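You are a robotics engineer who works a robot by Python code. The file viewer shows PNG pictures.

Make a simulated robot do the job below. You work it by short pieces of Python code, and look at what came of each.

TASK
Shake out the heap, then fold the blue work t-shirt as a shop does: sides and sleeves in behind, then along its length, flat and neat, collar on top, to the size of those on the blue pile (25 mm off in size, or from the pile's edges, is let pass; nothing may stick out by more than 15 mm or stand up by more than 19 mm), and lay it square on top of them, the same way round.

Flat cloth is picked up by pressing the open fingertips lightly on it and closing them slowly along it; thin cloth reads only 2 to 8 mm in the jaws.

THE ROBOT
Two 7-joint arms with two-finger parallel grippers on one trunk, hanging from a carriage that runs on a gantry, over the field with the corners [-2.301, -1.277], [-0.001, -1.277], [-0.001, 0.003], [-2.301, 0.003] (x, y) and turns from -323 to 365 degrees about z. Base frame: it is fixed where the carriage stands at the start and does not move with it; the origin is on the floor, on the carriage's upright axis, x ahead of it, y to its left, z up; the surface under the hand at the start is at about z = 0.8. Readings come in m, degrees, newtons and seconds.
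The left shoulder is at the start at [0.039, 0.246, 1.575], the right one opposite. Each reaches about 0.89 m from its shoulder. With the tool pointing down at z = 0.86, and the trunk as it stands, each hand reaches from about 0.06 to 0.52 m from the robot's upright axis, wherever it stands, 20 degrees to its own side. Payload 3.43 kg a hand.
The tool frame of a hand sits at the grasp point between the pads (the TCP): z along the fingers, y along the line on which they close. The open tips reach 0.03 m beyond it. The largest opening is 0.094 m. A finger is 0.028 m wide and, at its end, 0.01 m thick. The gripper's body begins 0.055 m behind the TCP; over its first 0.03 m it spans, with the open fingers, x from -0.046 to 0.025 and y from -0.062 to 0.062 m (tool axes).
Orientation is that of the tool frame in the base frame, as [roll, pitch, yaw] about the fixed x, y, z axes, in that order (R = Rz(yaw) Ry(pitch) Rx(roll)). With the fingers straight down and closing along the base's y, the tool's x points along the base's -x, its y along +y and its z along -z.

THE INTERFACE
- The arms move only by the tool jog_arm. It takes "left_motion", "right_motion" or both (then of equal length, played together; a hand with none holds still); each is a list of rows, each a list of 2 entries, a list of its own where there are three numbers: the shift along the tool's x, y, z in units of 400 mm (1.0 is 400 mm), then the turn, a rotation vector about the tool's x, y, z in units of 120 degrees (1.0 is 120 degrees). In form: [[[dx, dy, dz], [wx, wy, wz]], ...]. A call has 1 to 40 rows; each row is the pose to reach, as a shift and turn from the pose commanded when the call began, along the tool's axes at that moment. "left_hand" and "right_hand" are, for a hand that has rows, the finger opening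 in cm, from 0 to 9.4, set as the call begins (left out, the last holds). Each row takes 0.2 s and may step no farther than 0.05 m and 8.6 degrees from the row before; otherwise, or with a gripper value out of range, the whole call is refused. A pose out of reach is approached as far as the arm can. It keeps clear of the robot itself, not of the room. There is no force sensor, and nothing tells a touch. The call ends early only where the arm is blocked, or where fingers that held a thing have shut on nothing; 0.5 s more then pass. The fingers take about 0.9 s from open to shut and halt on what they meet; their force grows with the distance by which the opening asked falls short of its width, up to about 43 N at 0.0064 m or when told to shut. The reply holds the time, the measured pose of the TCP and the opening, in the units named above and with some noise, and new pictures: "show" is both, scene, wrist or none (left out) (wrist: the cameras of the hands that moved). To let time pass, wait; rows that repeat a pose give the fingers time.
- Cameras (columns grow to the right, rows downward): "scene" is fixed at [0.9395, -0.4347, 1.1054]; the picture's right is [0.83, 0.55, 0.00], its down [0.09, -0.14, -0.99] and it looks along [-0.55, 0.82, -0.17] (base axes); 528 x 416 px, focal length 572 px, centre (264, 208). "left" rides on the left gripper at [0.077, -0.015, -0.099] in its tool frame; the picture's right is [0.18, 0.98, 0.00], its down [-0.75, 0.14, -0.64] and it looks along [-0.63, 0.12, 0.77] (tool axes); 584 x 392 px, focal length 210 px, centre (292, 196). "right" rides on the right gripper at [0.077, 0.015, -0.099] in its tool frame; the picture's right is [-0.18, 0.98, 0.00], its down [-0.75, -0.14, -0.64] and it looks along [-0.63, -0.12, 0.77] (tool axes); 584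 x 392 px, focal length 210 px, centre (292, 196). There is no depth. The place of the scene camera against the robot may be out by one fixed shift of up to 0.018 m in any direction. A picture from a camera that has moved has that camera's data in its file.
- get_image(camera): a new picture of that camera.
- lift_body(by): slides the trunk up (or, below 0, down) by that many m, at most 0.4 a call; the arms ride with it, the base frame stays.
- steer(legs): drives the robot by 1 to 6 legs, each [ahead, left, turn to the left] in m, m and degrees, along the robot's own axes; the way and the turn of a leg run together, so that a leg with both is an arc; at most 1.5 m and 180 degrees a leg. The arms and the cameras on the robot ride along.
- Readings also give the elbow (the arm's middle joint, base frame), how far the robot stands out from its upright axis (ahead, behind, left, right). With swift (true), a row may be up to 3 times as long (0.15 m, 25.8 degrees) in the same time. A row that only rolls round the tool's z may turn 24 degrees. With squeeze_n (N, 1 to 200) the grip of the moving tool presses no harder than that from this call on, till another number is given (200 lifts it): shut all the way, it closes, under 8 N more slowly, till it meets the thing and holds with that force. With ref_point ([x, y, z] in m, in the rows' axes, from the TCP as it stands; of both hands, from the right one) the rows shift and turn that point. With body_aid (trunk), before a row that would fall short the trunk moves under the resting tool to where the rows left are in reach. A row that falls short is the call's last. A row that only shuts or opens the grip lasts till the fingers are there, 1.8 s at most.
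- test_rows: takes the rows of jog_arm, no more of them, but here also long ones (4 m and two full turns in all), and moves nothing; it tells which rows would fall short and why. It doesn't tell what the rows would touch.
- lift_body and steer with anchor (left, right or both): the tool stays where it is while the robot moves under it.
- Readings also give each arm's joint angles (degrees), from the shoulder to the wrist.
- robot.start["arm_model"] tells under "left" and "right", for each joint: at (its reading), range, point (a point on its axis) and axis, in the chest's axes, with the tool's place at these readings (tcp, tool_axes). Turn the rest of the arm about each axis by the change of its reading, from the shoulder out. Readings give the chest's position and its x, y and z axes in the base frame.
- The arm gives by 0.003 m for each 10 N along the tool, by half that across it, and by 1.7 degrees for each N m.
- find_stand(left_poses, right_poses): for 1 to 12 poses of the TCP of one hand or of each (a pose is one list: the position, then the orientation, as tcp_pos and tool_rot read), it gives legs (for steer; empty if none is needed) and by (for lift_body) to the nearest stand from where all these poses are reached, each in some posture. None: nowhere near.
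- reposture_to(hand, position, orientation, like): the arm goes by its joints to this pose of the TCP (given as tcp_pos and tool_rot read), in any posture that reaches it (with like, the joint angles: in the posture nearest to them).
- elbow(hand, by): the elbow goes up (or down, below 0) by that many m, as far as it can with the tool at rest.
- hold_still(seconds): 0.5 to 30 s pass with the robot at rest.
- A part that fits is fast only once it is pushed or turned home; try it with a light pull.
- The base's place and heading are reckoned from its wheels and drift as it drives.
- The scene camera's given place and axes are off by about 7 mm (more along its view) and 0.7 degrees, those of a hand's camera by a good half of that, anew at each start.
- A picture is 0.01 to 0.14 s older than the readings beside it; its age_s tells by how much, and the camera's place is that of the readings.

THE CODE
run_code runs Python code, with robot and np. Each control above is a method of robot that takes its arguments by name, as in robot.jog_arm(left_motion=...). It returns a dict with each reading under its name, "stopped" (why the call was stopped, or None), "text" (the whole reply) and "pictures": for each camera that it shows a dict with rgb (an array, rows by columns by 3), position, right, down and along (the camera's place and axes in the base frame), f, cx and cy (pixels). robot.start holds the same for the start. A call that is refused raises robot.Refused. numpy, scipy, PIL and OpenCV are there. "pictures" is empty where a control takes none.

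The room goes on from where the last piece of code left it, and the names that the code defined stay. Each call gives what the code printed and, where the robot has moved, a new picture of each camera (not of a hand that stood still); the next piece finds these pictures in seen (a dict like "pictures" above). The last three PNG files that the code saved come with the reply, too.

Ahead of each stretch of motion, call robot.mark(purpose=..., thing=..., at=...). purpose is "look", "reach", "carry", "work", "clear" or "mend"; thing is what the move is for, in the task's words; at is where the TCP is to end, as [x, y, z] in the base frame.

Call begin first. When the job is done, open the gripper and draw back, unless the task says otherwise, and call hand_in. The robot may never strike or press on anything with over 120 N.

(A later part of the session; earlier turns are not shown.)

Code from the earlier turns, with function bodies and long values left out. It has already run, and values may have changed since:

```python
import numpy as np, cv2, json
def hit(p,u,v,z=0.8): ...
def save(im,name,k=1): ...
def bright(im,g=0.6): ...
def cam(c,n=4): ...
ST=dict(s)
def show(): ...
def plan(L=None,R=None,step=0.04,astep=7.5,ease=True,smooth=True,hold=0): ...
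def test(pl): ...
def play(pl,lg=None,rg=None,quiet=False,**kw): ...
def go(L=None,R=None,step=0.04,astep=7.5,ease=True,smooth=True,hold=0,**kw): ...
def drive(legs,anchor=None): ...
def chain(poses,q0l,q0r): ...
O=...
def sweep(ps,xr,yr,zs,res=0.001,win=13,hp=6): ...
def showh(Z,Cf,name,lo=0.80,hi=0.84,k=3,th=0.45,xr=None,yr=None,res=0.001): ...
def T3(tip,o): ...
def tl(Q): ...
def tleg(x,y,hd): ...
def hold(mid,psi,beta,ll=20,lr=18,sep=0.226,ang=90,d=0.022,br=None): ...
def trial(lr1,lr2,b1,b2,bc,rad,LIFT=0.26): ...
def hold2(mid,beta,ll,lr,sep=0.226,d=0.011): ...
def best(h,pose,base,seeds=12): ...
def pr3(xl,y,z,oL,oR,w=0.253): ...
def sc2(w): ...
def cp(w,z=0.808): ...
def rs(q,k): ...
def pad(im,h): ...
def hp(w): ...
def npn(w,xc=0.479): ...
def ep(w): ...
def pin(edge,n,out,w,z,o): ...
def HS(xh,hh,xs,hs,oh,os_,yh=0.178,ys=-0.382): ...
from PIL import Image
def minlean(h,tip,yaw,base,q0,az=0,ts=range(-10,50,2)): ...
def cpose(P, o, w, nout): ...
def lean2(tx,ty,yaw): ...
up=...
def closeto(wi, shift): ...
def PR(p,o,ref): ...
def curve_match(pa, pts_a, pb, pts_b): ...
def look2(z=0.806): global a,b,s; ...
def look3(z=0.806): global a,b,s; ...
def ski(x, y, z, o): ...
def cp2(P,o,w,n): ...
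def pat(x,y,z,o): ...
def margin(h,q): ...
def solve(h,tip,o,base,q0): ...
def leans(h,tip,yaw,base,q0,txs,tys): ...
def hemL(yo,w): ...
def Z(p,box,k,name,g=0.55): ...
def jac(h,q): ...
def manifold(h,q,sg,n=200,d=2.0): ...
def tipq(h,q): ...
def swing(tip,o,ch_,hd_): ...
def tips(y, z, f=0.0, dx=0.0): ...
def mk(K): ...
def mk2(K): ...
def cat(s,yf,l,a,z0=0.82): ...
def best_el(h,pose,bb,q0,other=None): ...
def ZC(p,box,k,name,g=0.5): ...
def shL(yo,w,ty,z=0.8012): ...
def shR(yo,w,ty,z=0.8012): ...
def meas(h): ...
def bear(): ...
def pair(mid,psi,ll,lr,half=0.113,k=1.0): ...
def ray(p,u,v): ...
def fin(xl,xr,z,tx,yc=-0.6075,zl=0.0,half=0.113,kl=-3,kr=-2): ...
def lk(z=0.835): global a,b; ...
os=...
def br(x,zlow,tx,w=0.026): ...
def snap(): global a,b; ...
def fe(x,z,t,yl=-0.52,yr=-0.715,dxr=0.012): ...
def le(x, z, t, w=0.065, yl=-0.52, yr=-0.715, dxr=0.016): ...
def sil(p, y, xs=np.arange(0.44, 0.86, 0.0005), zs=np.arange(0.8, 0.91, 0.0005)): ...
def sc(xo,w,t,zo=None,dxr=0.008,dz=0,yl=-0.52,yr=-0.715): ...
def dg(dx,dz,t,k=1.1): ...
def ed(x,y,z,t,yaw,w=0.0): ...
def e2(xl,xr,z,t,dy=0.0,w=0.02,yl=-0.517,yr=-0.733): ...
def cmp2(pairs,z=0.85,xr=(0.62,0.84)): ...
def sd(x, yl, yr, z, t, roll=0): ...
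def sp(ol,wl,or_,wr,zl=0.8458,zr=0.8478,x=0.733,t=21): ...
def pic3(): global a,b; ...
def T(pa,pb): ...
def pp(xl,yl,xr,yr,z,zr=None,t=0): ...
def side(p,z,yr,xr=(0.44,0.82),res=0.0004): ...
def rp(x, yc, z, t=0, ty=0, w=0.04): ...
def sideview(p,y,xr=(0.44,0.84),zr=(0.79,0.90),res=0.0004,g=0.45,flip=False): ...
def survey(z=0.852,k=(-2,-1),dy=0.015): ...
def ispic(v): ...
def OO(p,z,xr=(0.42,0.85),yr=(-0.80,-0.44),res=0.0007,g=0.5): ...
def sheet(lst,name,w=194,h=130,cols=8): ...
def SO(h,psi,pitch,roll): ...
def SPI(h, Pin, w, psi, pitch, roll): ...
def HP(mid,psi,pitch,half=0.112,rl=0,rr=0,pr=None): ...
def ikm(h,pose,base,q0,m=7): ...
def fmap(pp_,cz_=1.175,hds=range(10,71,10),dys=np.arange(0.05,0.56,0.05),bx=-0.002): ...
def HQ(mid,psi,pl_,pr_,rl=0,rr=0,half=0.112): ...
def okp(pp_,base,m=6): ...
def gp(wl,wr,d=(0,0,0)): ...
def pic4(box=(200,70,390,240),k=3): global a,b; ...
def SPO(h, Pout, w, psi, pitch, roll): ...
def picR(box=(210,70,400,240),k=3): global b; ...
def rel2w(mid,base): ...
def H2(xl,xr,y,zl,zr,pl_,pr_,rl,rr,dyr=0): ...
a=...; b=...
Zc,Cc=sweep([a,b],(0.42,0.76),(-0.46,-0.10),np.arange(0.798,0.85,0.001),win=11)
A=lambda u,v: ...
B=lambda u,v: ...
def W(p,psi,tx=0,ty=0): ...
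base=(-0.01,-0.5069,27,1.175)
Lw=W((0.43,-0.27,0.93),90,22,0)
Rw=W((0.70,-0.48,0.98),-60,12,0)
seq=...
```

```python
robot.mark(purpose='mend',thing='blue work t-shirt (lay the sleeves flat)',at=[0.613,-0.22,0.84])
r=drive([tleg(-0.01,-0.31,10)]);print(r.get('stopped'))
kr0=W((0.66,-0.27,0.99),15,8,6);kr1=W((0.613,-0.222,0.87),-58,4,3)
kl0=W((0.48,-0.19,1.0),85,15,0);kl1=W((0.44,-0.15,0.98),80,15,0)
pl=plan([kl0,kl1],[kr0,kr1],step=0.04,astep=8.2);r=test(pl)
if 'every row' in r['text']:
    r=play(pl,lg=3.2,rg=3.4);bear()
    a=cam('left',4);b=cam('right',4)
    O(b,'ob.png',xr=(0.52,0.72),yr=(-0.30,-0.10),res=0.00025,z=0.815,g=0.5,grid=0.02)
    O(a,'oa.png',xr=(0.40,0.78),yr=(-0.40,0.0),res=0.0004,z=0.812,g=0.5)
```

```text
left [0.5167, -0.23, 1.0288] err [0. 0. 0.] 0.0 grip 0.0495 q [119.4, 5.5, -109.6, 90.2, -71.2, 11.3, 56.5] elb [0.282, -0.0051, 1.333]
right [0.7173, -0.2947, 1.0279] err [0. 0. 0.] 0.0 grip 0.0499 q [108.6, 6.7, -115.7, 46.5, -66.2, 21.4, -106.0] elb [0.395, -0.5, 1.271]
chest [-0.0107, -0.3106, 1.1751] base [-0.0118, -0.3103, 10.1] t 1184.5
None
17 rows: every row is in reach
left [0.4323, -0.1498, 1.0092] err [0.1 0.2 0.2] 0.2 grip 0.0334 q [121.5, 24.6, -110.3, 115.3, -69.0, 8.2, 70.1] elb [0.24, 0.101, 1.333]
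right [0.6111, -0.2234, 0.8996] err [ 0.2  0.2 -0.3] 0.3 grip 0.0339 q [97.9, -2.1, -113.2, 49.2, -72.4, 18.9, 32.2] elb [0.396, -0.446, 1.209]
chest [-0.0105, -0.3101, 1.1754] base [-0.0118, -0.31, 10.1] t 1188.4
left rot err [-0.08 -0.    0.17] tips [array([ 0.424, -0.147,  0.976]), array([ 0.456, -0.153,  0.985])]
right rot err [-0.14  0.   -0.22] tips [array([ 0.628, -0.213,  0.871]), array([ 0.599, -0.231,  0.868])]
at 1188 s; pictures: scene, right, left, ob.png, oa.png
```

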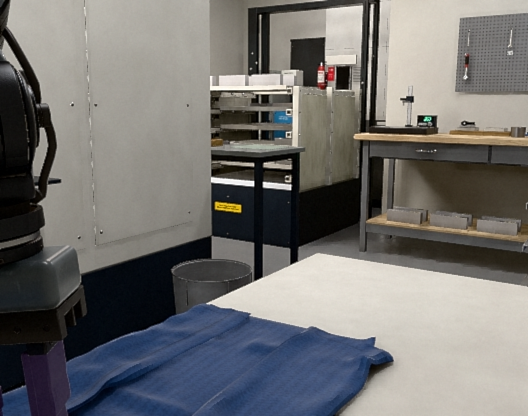

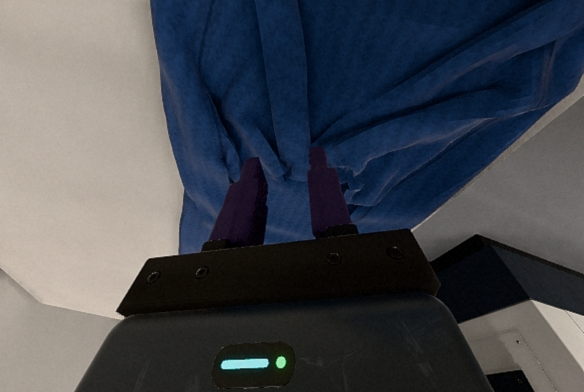

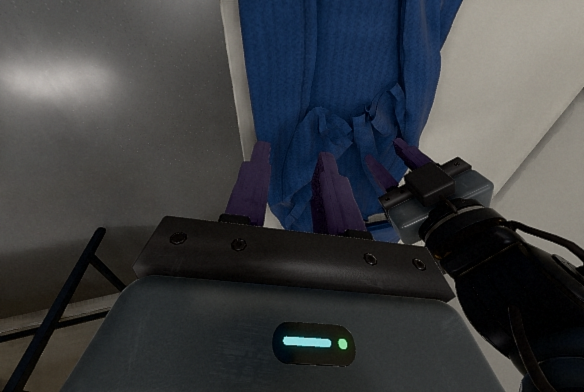

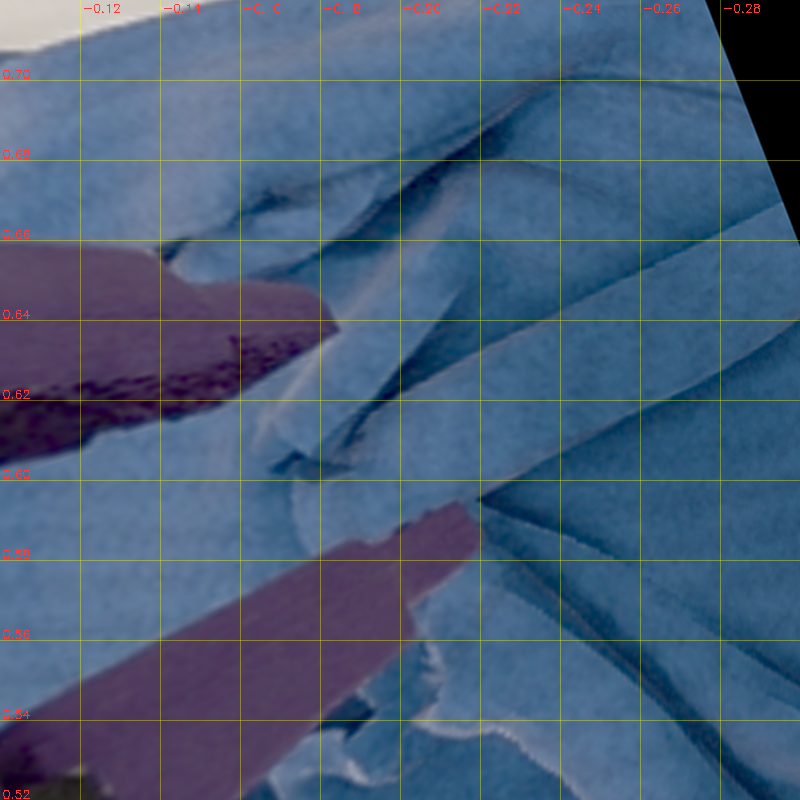

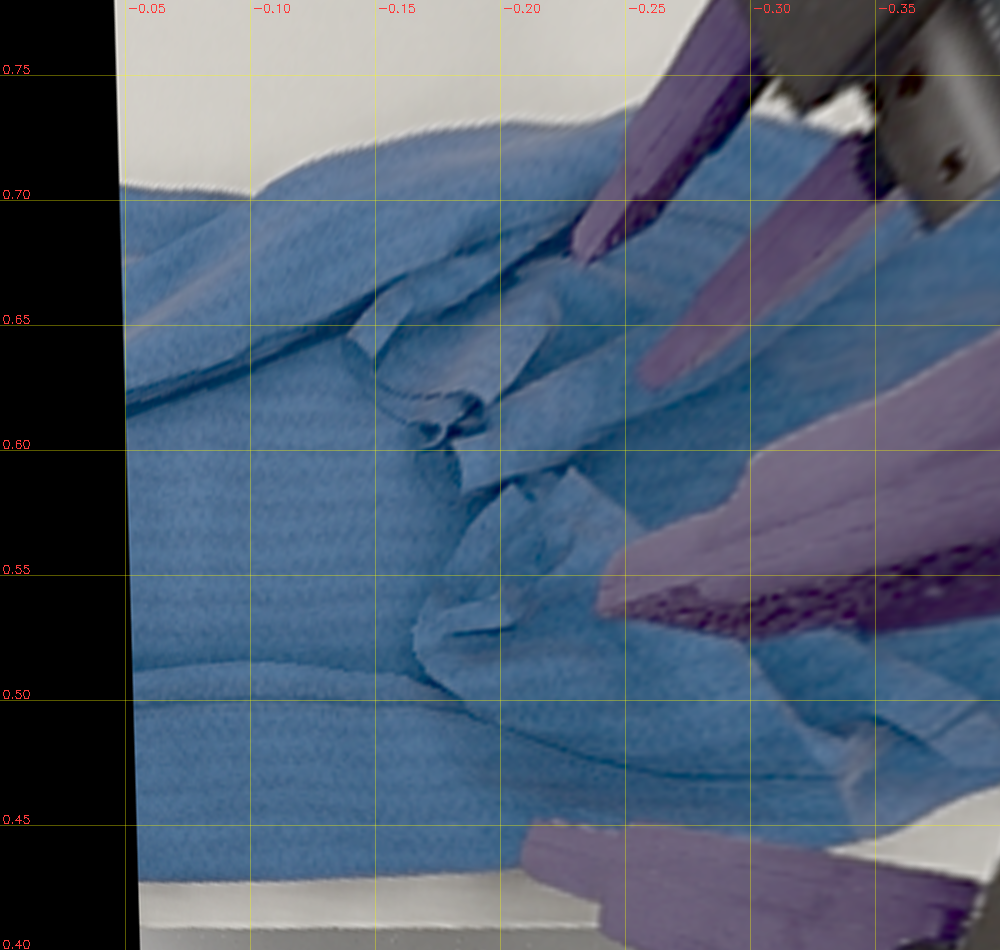

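```python
k=W((0.617,-0.224,0.8085),-62,2,2)
r=go(None,[up(k,(0,0,0.02)),k],step=0.02,rg=3.9,quiet=True);i0=picR(box=(200,70,390,230))
r=go(None,[k],hold=3,rg=0,squeeze_n=15,quiet=True);robot.hold_still(seconds=0.5) if False else None
i1=picR(box=(200,70,390,230));show()
save(np.hstack([i0,i1]),'p.png')
```

```text
left [0.4323, -0.1498, 1.0092] err [0.1 0.2 0.2] 0.2 grip 0.0334 q [121.5, 24.6, -110.3, 115.3, -69.0, 8.3, 70.1] elb [0.24, 0.101, 1.333]
right [0.6159, -0.225, 0.8387] err [-0.1  0.   0.2] 0.2 grip 0.004 q [90.7, -7.4, -117.5, 37.2, -70.1, 21.2, 31.0] elb [0.387, -0.417, 1.165]
chest [-0.0105, -0.3101, 1.1754] base [-0.0118, -0.31, 10.1] t 1193.4
at 1193 s; pictures: scene, right, p.png
```

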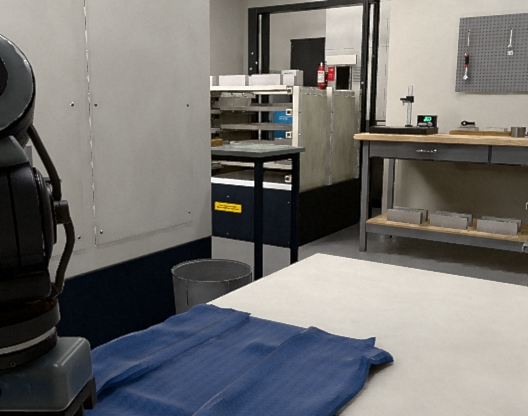

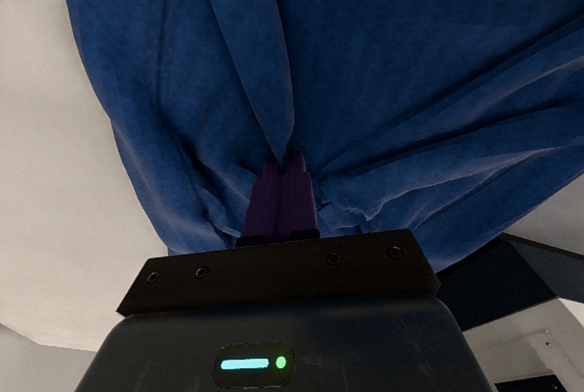

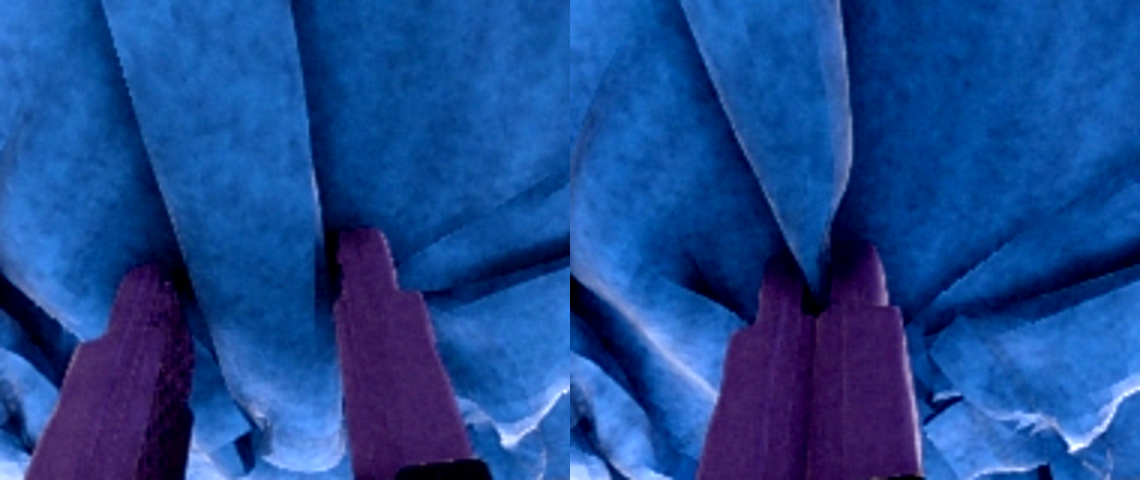

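```python
kr=[W((0.63,-0.24,0.86),-60,6,6),W((0.705,-0.29,0.925),-50,18,16)]
kl=[W((0.47,-0.17,0.95),72,14,-3),W((0.565,-0.215,0.885),60,10,-8)]
pl=plan(kl,kr,step=0.025,astep=6);r=test(pl)
if 'every row' in r['text']:
    r=play(pl);a=cam('left',4);b=cam('right',4)
    O(a,'oa.png',xr=(0.46,0.72),yr=(-0.36,-0.10),res=0.0003,z=0.812,g=0.5,grid=0.02)
    save(np.hstack([bright(a['rgb'],0.5),bright(b['rgb'],0.5)]),'p.png')
```

```text
9 rows: every row is in reach
left [0.5603, -0.2103, 0.9143] err [0.5 0.6 0. ] 0.2 grip 0.0334 q [106.8, 7.2, -118.3, 78.0, -55.2, 16.3, 34.9] elb [0.307, 0.012, 1.259]
right [0.6963, -0.2977, 0.9525] err [ 0.2  0.2 -0. ] 0.2 grip 0.004 q [101.8, 17.9, -110.5, 63.1, -56.8, 11.0, 20.8] elb [0.407, -0.563, 1.232]
chest [-0.0106, -0.3099, 1.1751] base [-0.0118, -0.31, 10.1] t 1195.8
at 1198 s; pictures: scene, right, left, oa.png, p.png
```

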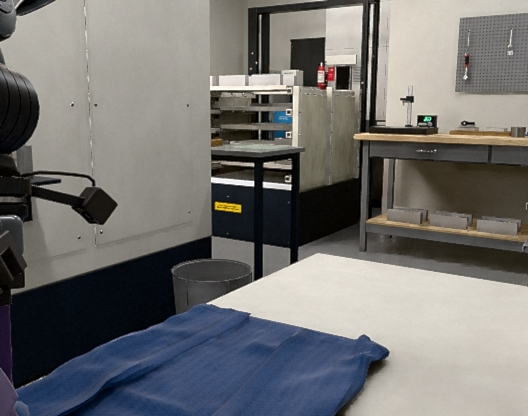

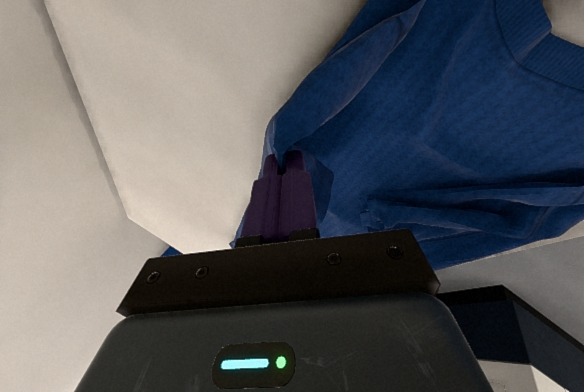

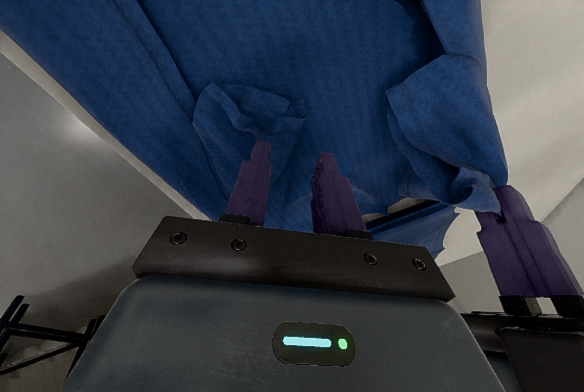

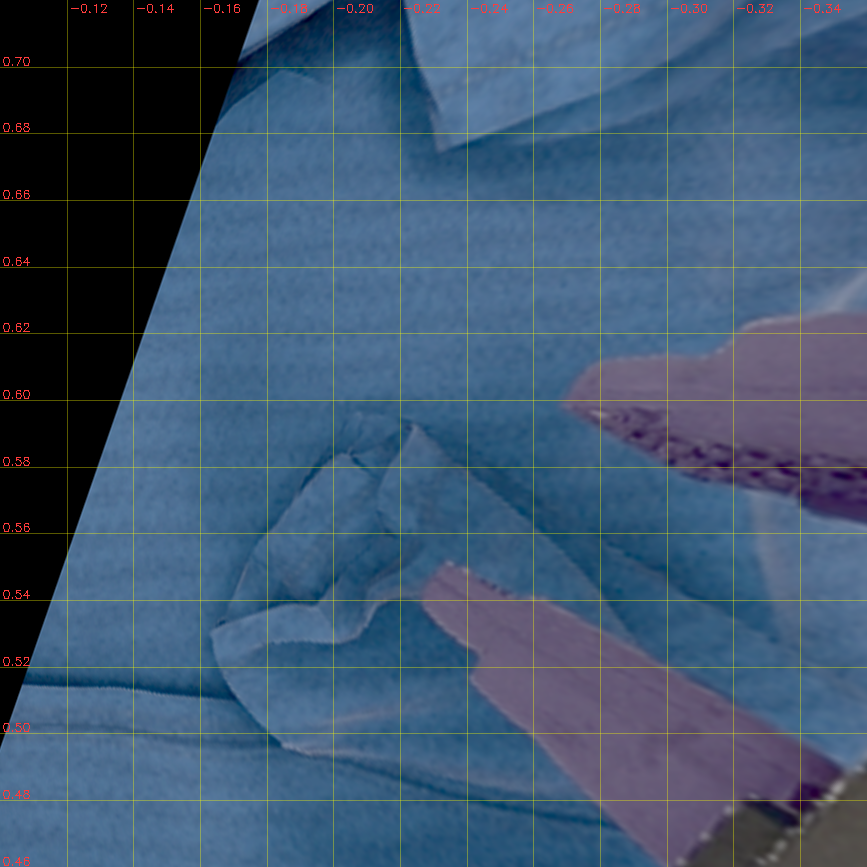

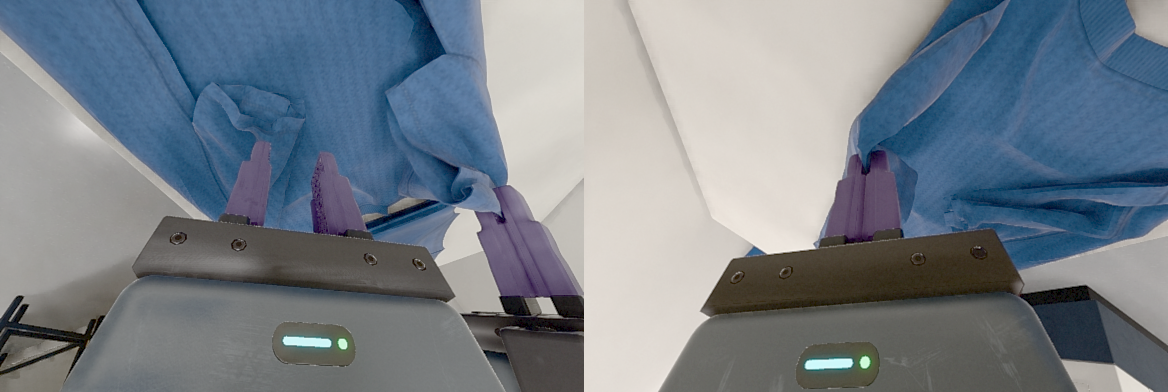

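```python
n_=np.array([0.89,-0.455,0]);c_=np.array([0.5825,-0.233,0.8055])
ks=[W(c_+n_*0.026+[0,0,0.035],63,2,-1),W(c_+n_*0.026+[0,0,0.008],63,-2,1),W(c_+[0,0,0.007],63,-3,1.5),W(c_,63,-3,1.5)]
pl=plan(ks,None,step=0.014,smooth=False);r=test(pl)
def picL(box=(194,70,384,230),k=3):
    global a
    a=cam('left',3);ZC(a,box,k,'z2.png');im=np.array(Image.open('z2.png'));os.remove('z2.png');return im
if 'every row' in r['text']:
    r=go(ks[:2],None,step=0.02,quiet=True);i0=picL()
    r=go(ks[2:3],None,step=0.01,quiet=True);i1=picL();bear();show()
    save(np.hstack([i0,i1]),'p.png')
```

```text
11 rows: left hand would fall short: row 8 (row 8: joint 2, 3 at its end (1 is at the shoulder); short by 0.007 m and 1.0 degrees; another posture of the arm reaches the last pose; with body_aid the robot looks for a place from which the rows are in reach)
at 1202 s; pictures: scene
```

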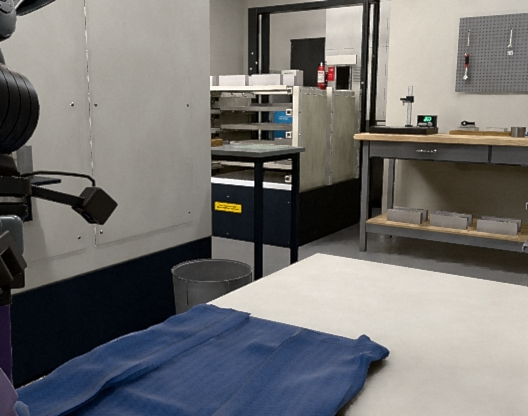

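```python
c_=np.array([0.5825,-0.233,0.805])
ks=[W(c_+n_*0.026+[0,0,0.035],63,7,-3.5),W(c_+n_*0.026+[0,0,0.010],63,7,-3.5),W(c_+[0,0,0.0075],63,2,-1),W(c_,63,1,-0.5)]
pl=plan(ks,None,step=0.014,smooth=False);r=test(pl)
if 'every row' in r['text']:
    r=go(ks[:2],None,step=0.02,quiet=True);i0=picL()
    r=go(ks[2:3],None,step=0.01,quiet=True);i1=picL();bear();show()
    save(np.hstack([i0,i1]),'p.png')
```

```text
10 rows: every row is in reach
left rot err [-0.27 -0.27 -0.  ] tips [array([ 0.567, -0.225,  0.811]), array([ 0.597, -0.24 ,  0.813])]
right rot err [ 0.09  0.1  -0.12] tips [array([ 0.707, -0.289,  0.926]), array([ 0.704, -0.291,  0.924])]
left [0.5811, -0.2321, 0.8422] err [-0.4  0.4 -0.3] 0.4 grip 0.0334 q [97.0, -10.7, -126.7, 50.2, -60.7, 27.7, 29.7] elb [0.324, -0.089, 1.197]
right [0.6963, -0.2978, 0.9525] err [ 0.2  0.1 -0. ] 0.2 grip 0.004 q [101.8, 17.9, -110.5, 63.0, -56.8, 11.0, 20.8] elb [0.407, -0.563, 1.232]
chest [-0.0106, -0.3099, 1.1751] base [-0.0118, -0.31, 10.1] t 1205.6
at 1206 s; pictures: scene, left, p.png
```

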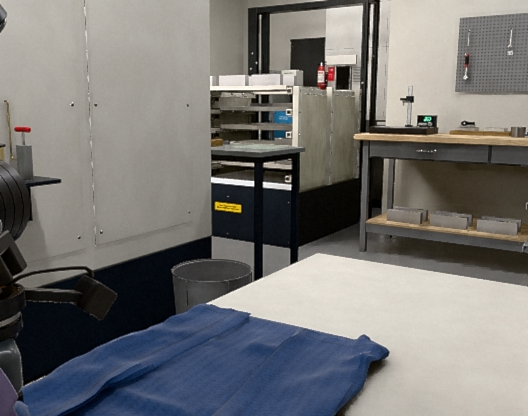

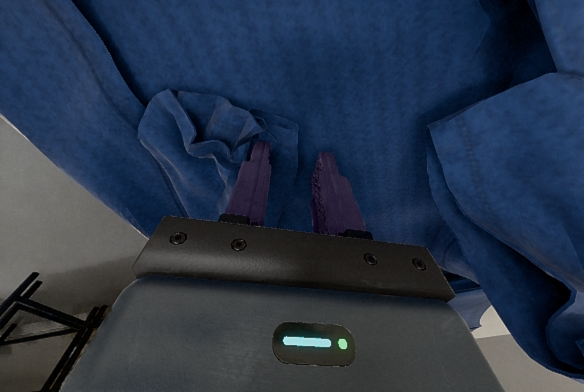

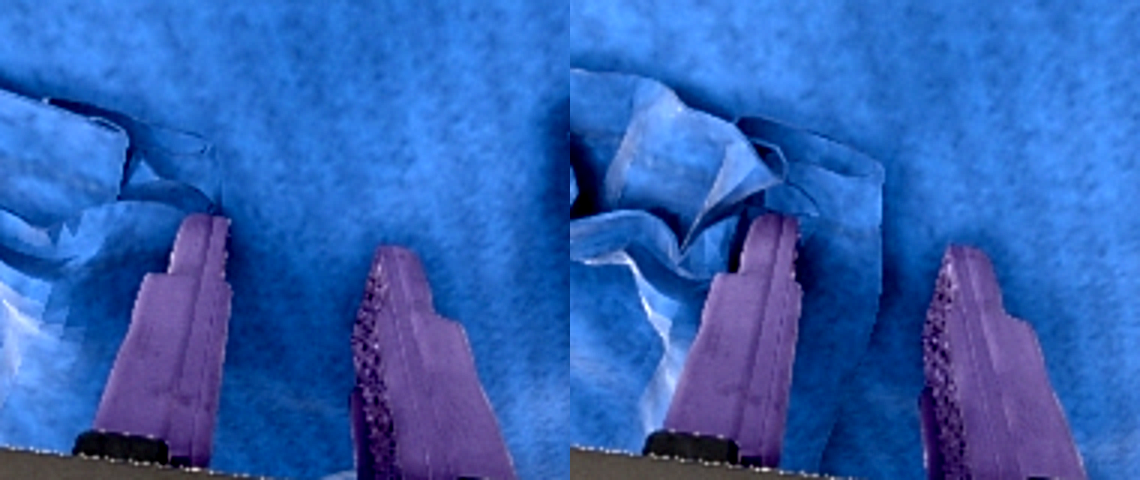

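```python
c_=np.array([0.5825,-0.233,0.8048])
r=go([W(c_,63,0,0)],None,step=0.008,quiet=True);bear()
r=go([W(c_-n_*0.006,63,0,0)],None,step=0.003,ease=False,hold=1,lg=2.0,quiet=True);i0=picL()
r=go([W(c_-n_*0.011,63,0,0)],None,step=0.003,ease=False,hold=3,lg=0,squeeze_n=15,quiet=True)
r=go([W(c_-n_*0.016+[0,-0.006,0.035],63,6,-3)],None,step=0.015);i1=picL()
save(np.hstack([i0,i1]),'p.png')
```

```text
left rot err [-0.09  0.05  0.1 ] tips [array([ 0.569, -0.225,  0.806]), array([ 0.596, -0.239,  0.806])]
right rot err [ 0.09  0.1  -0.12] tips [array([ 0.707, -0.289,  0.926]), array([ 0.704, -0.291,  0.924])]
left [0.5657, -0.2295, 0.87] err [0.6 0.7 0.4] 0.3 grip 0.0026 q [101.0, -2.1, -119.9, 65.5, -60.1, 18.6, 34.6] elb [0.322, -0.041, 1.224]
right [0.6964, -0.2979, 0.9526] err [ 0.3 -0.   0.1] 0.2 grip 0.004 q [101.8, 17.9, -110.5, 63.0, -56.8, 11.0, 20.8] elb [0.407, -0.563, 1.232]
chest [-0.0105, -0.3099, 1.1751] base [-0.0118, -0.3101, 10.1] t 1211.5
at 1212 s; pictures: scene, left, p.png
```

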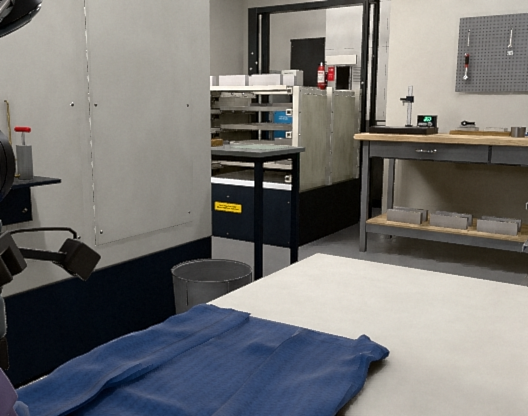

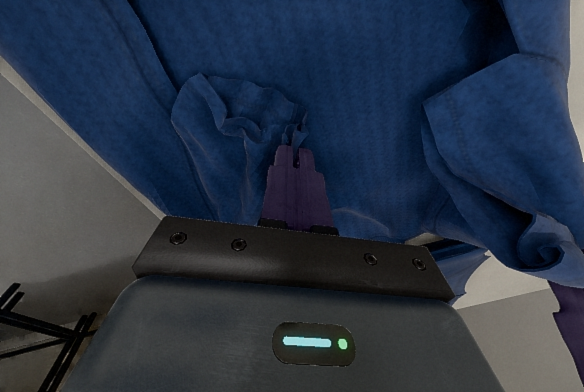

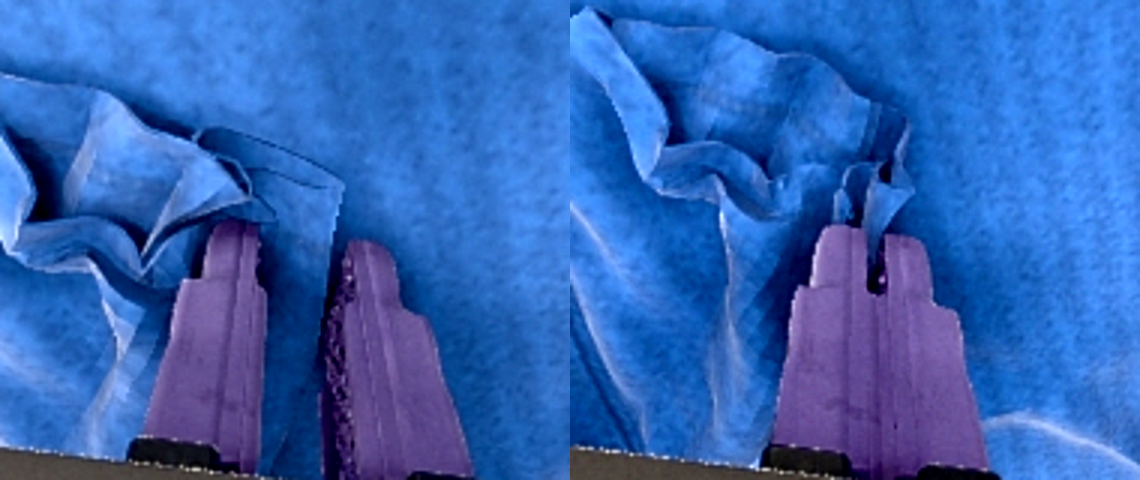

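```python
kl=[W((0.53,-0.265,0.90),72,14,-2),W((0.45,-0.275,0.925),90,24,0)]
kr=[W((0.68,-0.29,0.925),-46,14,15),W((0.62,-0.285,0.895),-40,0,14)]
kr2=[W((0.58,-0.285,0.86),-35,-10,14),W((0.555,-0.285,0.832),-33,-16,14)]
pl=plan(kl,kr,step=0.025,astep=6);r=test(pl);r2_=test(plan(kl+[kl[-1]]*2,kr+kr2))
if 'every row' in r['text'] and 'every row' in r2_['text']:
    r=play(pl,quiet=True);r=go(None,kr2,step=0.018,astep=5)
    a=cam('left',4);b=cam('right',4)
    save(np.hstack([bright(a['rgb'],0.5),bright(b['rgb'],0.5)]),'p.png')
    O(a,'oa.png',xr=(0.40,0.78),yr=(-0.45,-0.05),res=0.0004,z=0.812,g=0.5)
    O(b,'ob.png',xr=(0.40,0.78),yr=(-0.45,-0.05),res=0.0004,z=0.812,g=0.5)
```

```text
8 rows: every row is in reach
9 rows: every row is in reach
left [0.438, -0.275, 0.9526] err [ 0.2 -0.   0.2] 0.2 grip 0.0026 q [110.4, 4.8, -105.8, 108.7, -71.5, -9.0, 93.4] elb [0.302, -0.006, 1.287]
right [0.5632, -0.2917, 0.8598] err [ 0.2  0.3 -0.2] 0.3 grip 0.004 q [94.6, 13.6, -113.7, 61.6, -67.2, 34.8, 4.4] elb [0.412, -0.537, 1.19]
chest [-0.0106, -0.3103, 1.1757] base [-0.0118, -0.3101, 10.1] t 1215.6
at 1216 s; pictures: scene, right, left, p.png, oa.png, ob.png
```

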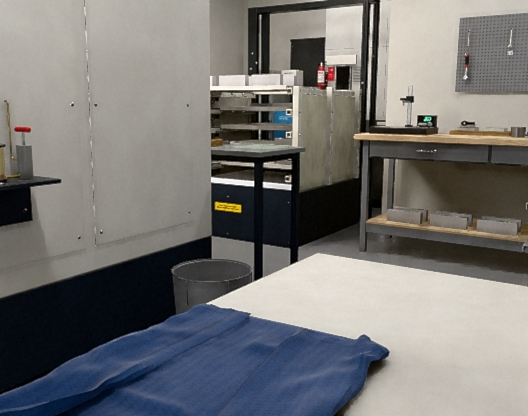

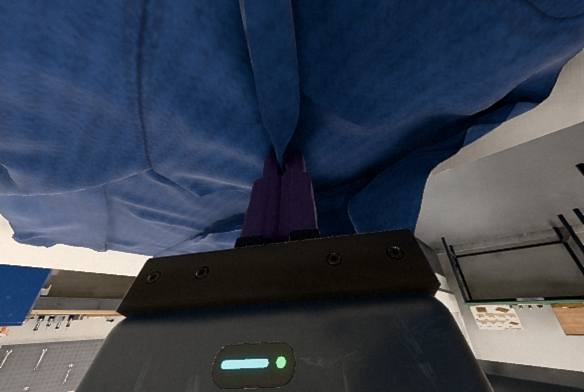

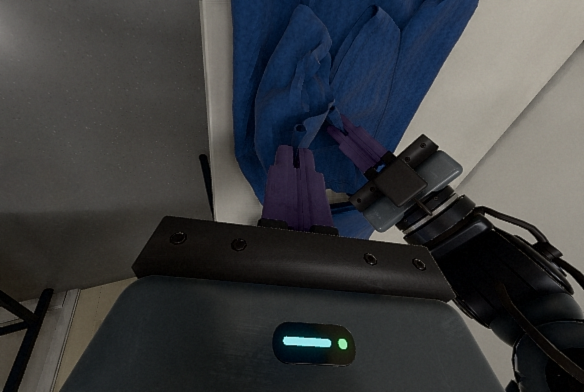

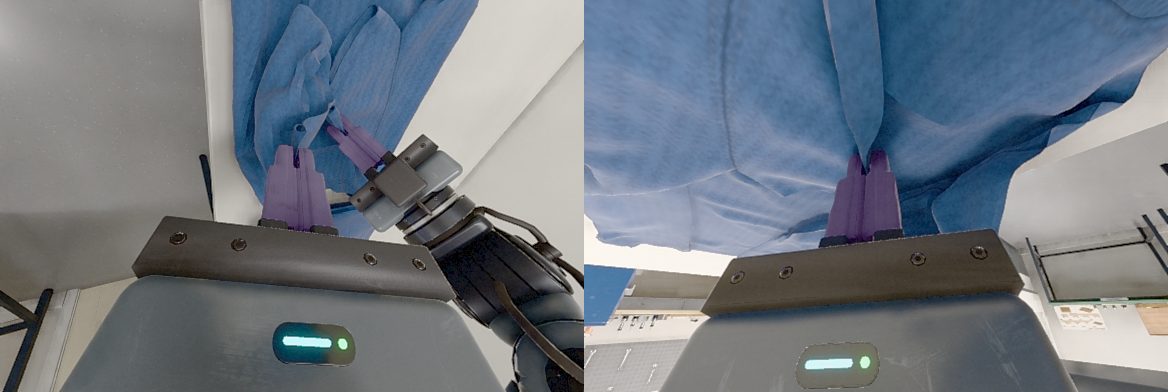

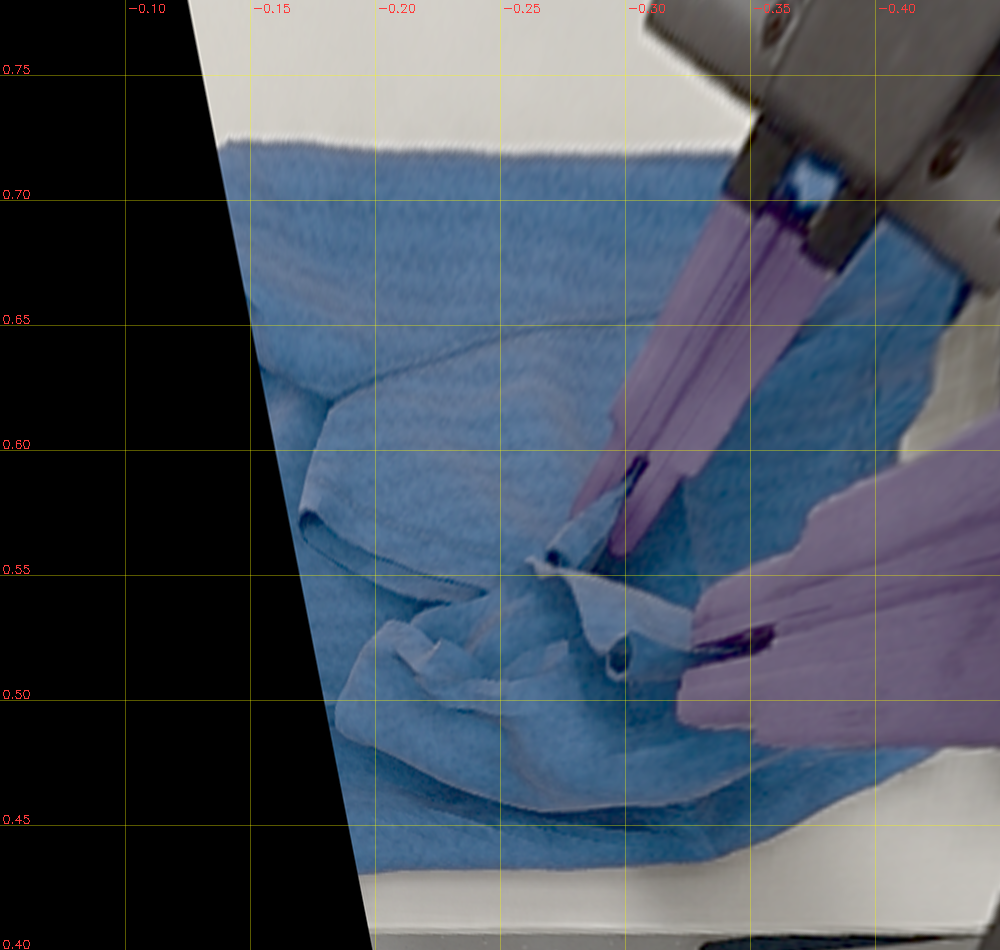

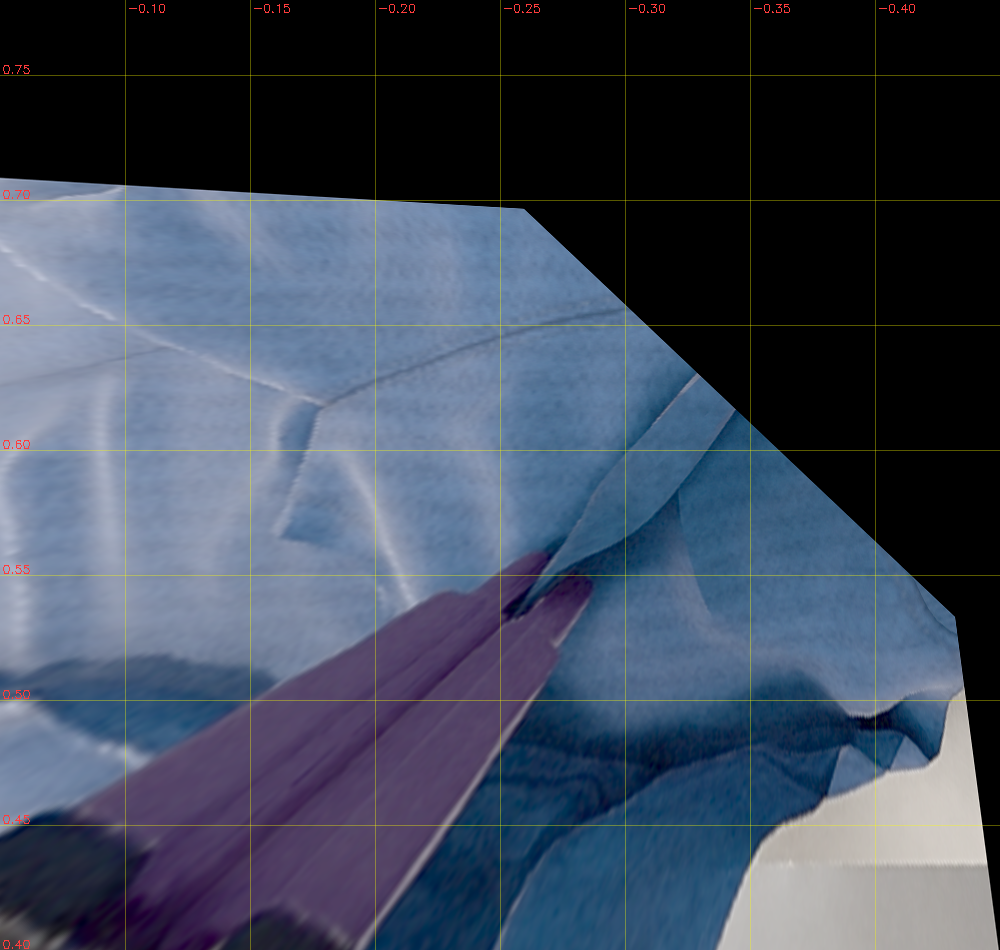

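```python
k=W((0.546,-0.285,0.813),-33,-16,14)
r=go(None,[k],step=0.012,quiet=True)
r=go(None,[up(k,(0,0,0.002))],hold=2,rg=2.6,quiet=True);i0=picR()
kr=[W((0.555,-0.292,0.865),-36,-12,14),W((0.63,-0.36,0.97),-65,4,10),W((0.66,-0.43,1.03),-90,12,16)]
pl=plan(None,kr,step=0.04);r=test(pl)
if 'every row' in r['text']:
    r=play(pl)
    a=cam('left',4);b=cam('right',4);print(b['position'])
    O(b,'ob.png',xr=(0.40,0.78),yr=(-0.47,0.25),res=0.0006,z=0.812,g=0.5)
    O(a,'oa.png',xr=(0.40,0.78),yr=(-0.45,-0.05),res=0.0004,z=0.812,g=0.5)
```

```text
11 rows: every row is in reach
left [0.4383, -0.2744, 0.9527] err [0.5 0.6 0.3] 0.1 grip 0.0026 q [110.5, 4.9, -105.8, 108.7, -71.6, -8.8, 93.4] elb [0.302, -0.005, 1.286]
right [0.6544, -0.4381, 1.0584] err [0.4 0.  0.1] 0.1 grip 0.026 q [115.6, 37.3, -109.6, 77.3, -70.3, 21.3, 53.9] elb [0.364, -0.678, 1.289]
chest [-0.0106, -0.3101, 1.1746] base [-0.0118, -0.3101, 10.1] t 1220.1
[ 0.62  -0.54   1.126]
at 1220 s; pictures: scene, right, ob.png, oa.png
```

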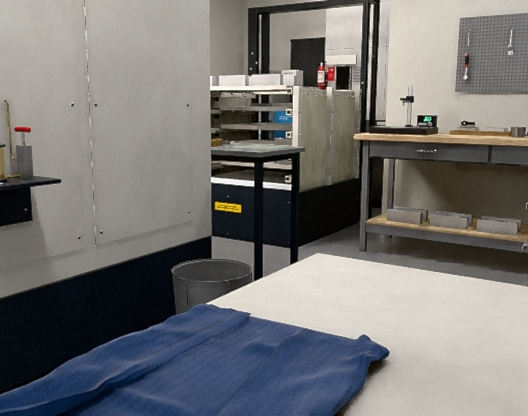

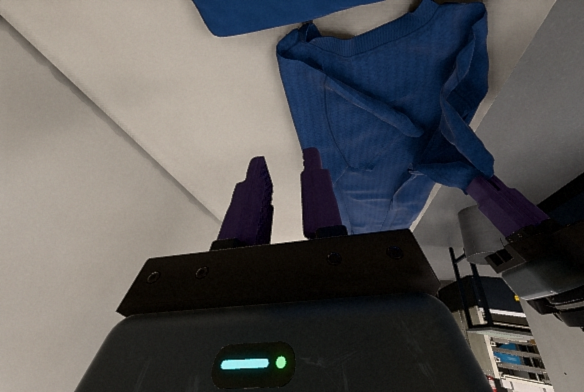

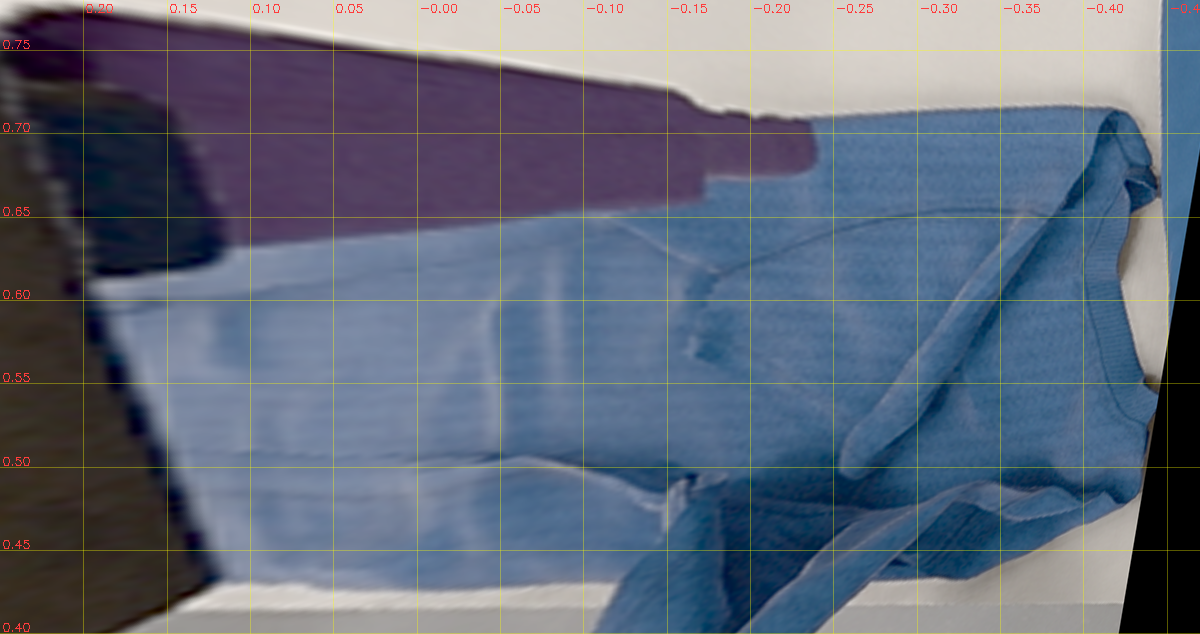

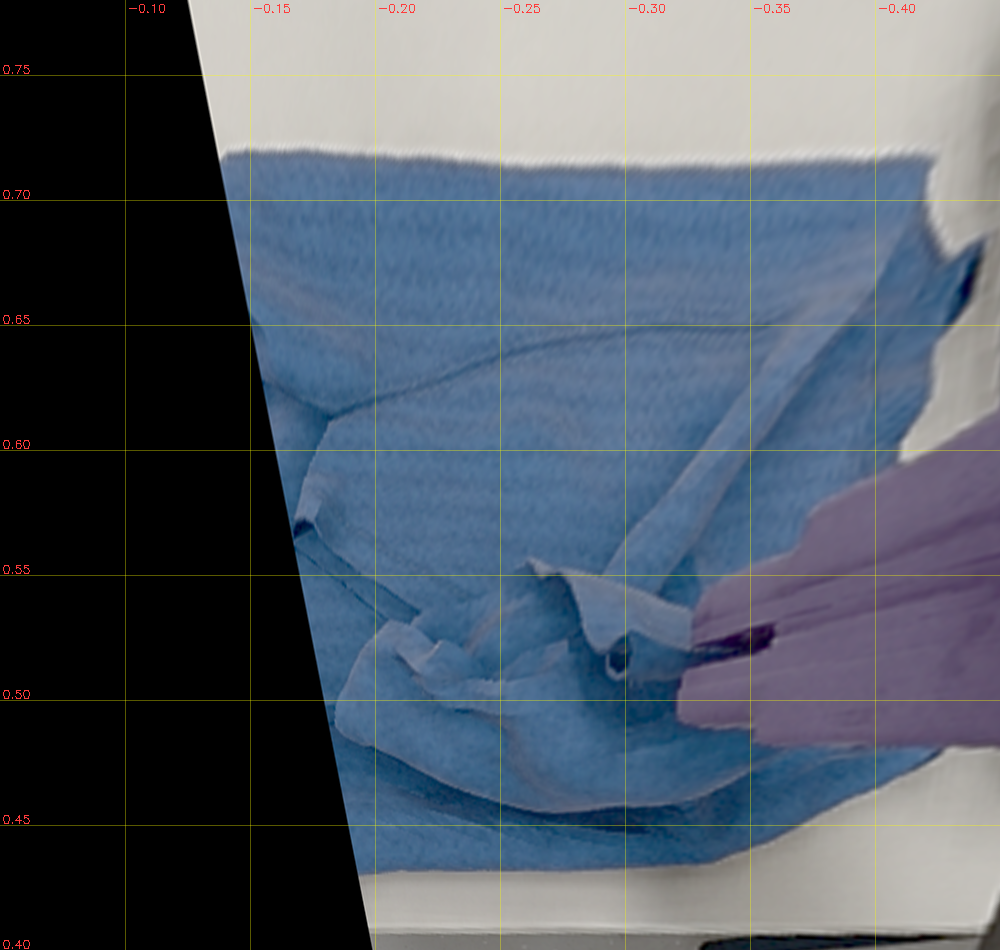

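```python
snap(); s=cam('scene',3)
Z(a,(0,0,584,392),2,'a.png');Z(b,(0,0,584,392),2,'b.png');Z(s,(0,100,528,416),2,'s.png')
show()
```

```text
left [0.4383, -0.2744, 0.9527] err [0.5 0.6 0.3] 0.1 grip 0.0026 q [110.5, 4.9, -105.8, 108.7, -71.6, -8.8, 93.4] elb [0.302, -0.005, 1.286]
right [0.6544, -0.4381, 1.0584] err [0.4 0.  0.1] 0.1 grip 0.026 q [115.6, 37.3, -109.6, 77.3, -70.3, 21.3, 53.9] elb [0.364, -0.678, 1.289]
chest [-0.0106, -0.3101, 1.1746] base [-0.0118, -0.3101, 10.1] t 1220.1
at 1220 s; pictures: a.png, b.png, s.png
```

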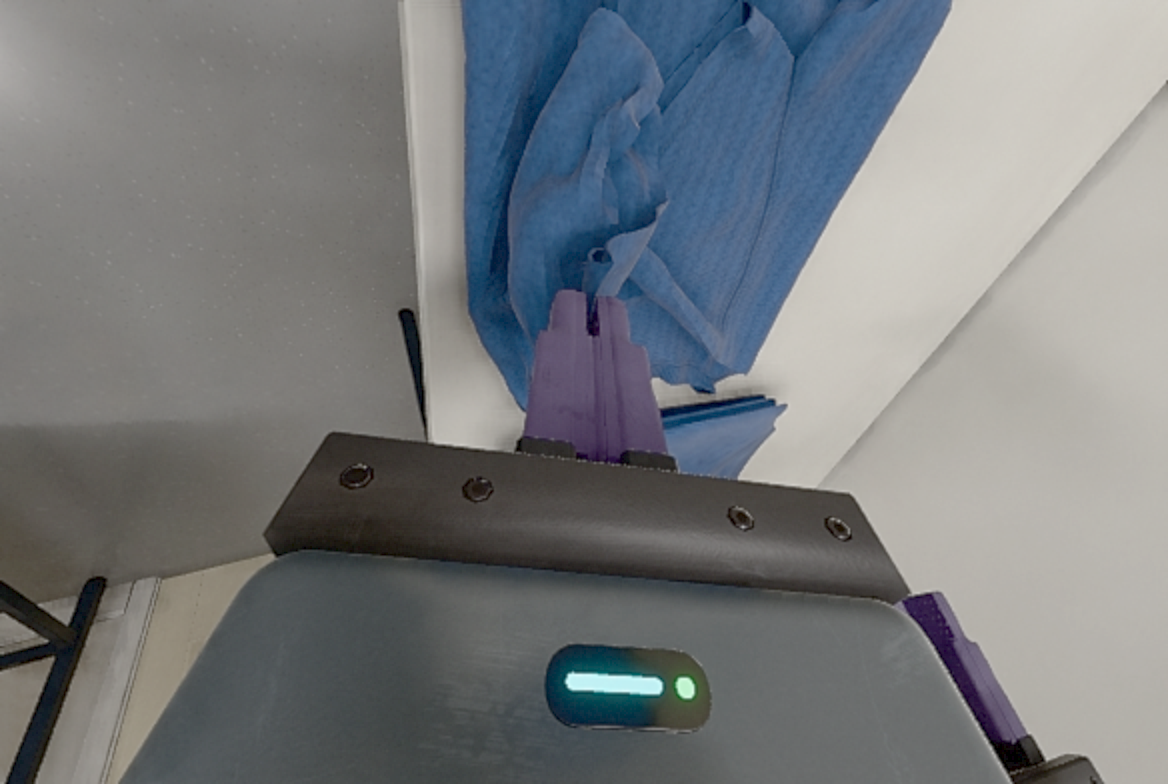

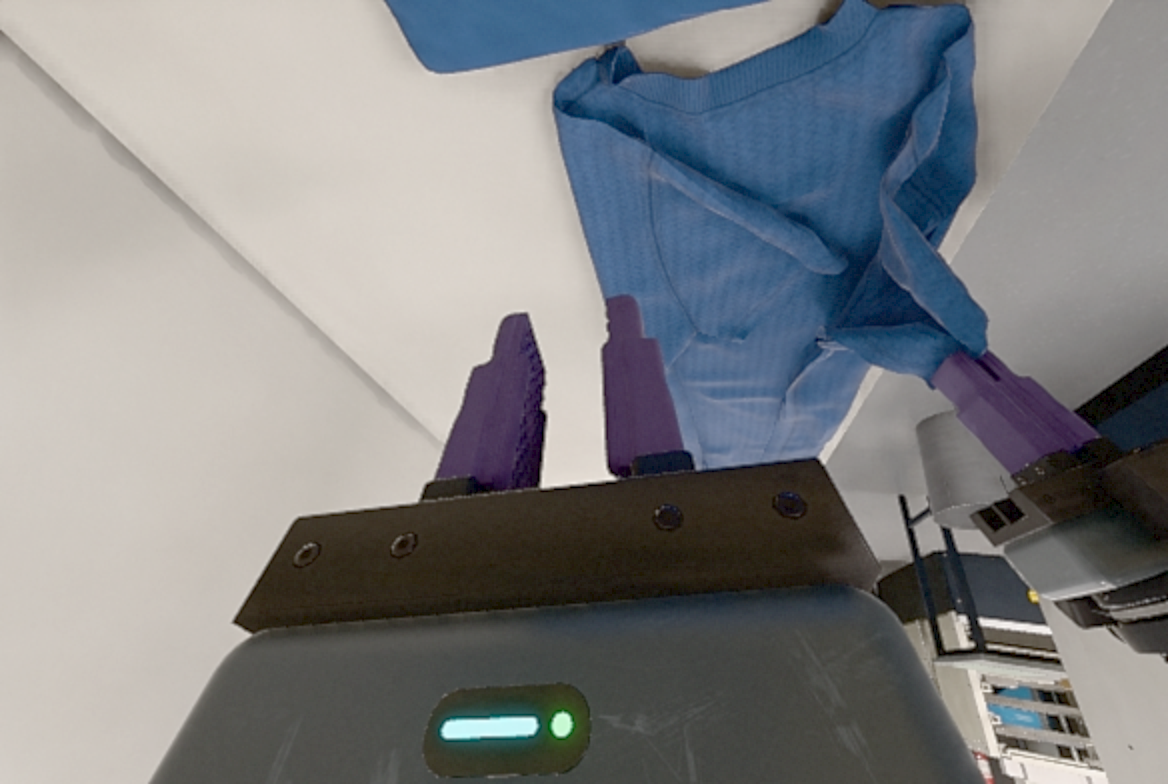

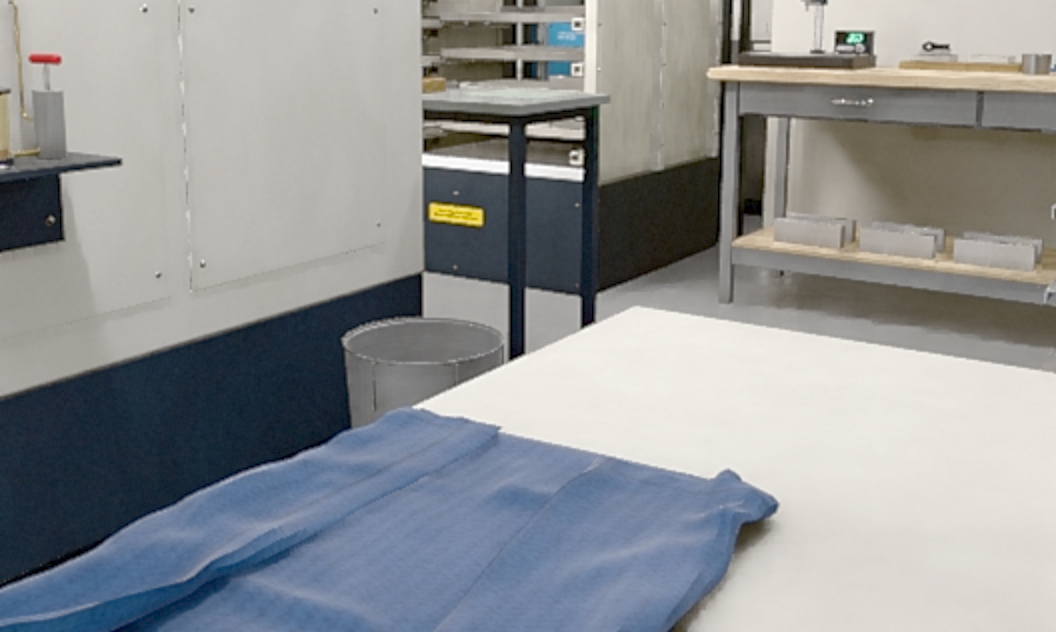

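```python
O(b,'a.png',xr=(0.38,0.80),yr=(-0.52,0.05),res=0.0006,z=0.808)
O(a,'b.png',xr=(0.38,0.80),yr=(-0.52,0.05),res=0.0006,z=0.808)
O(s,'s.png',xr=(0.38,0.80),yr=(-0.15,0.30),res=0.0006,z=0.806)
```

```text
at 1220 s; pictures: a.png, b.png, s.png
```

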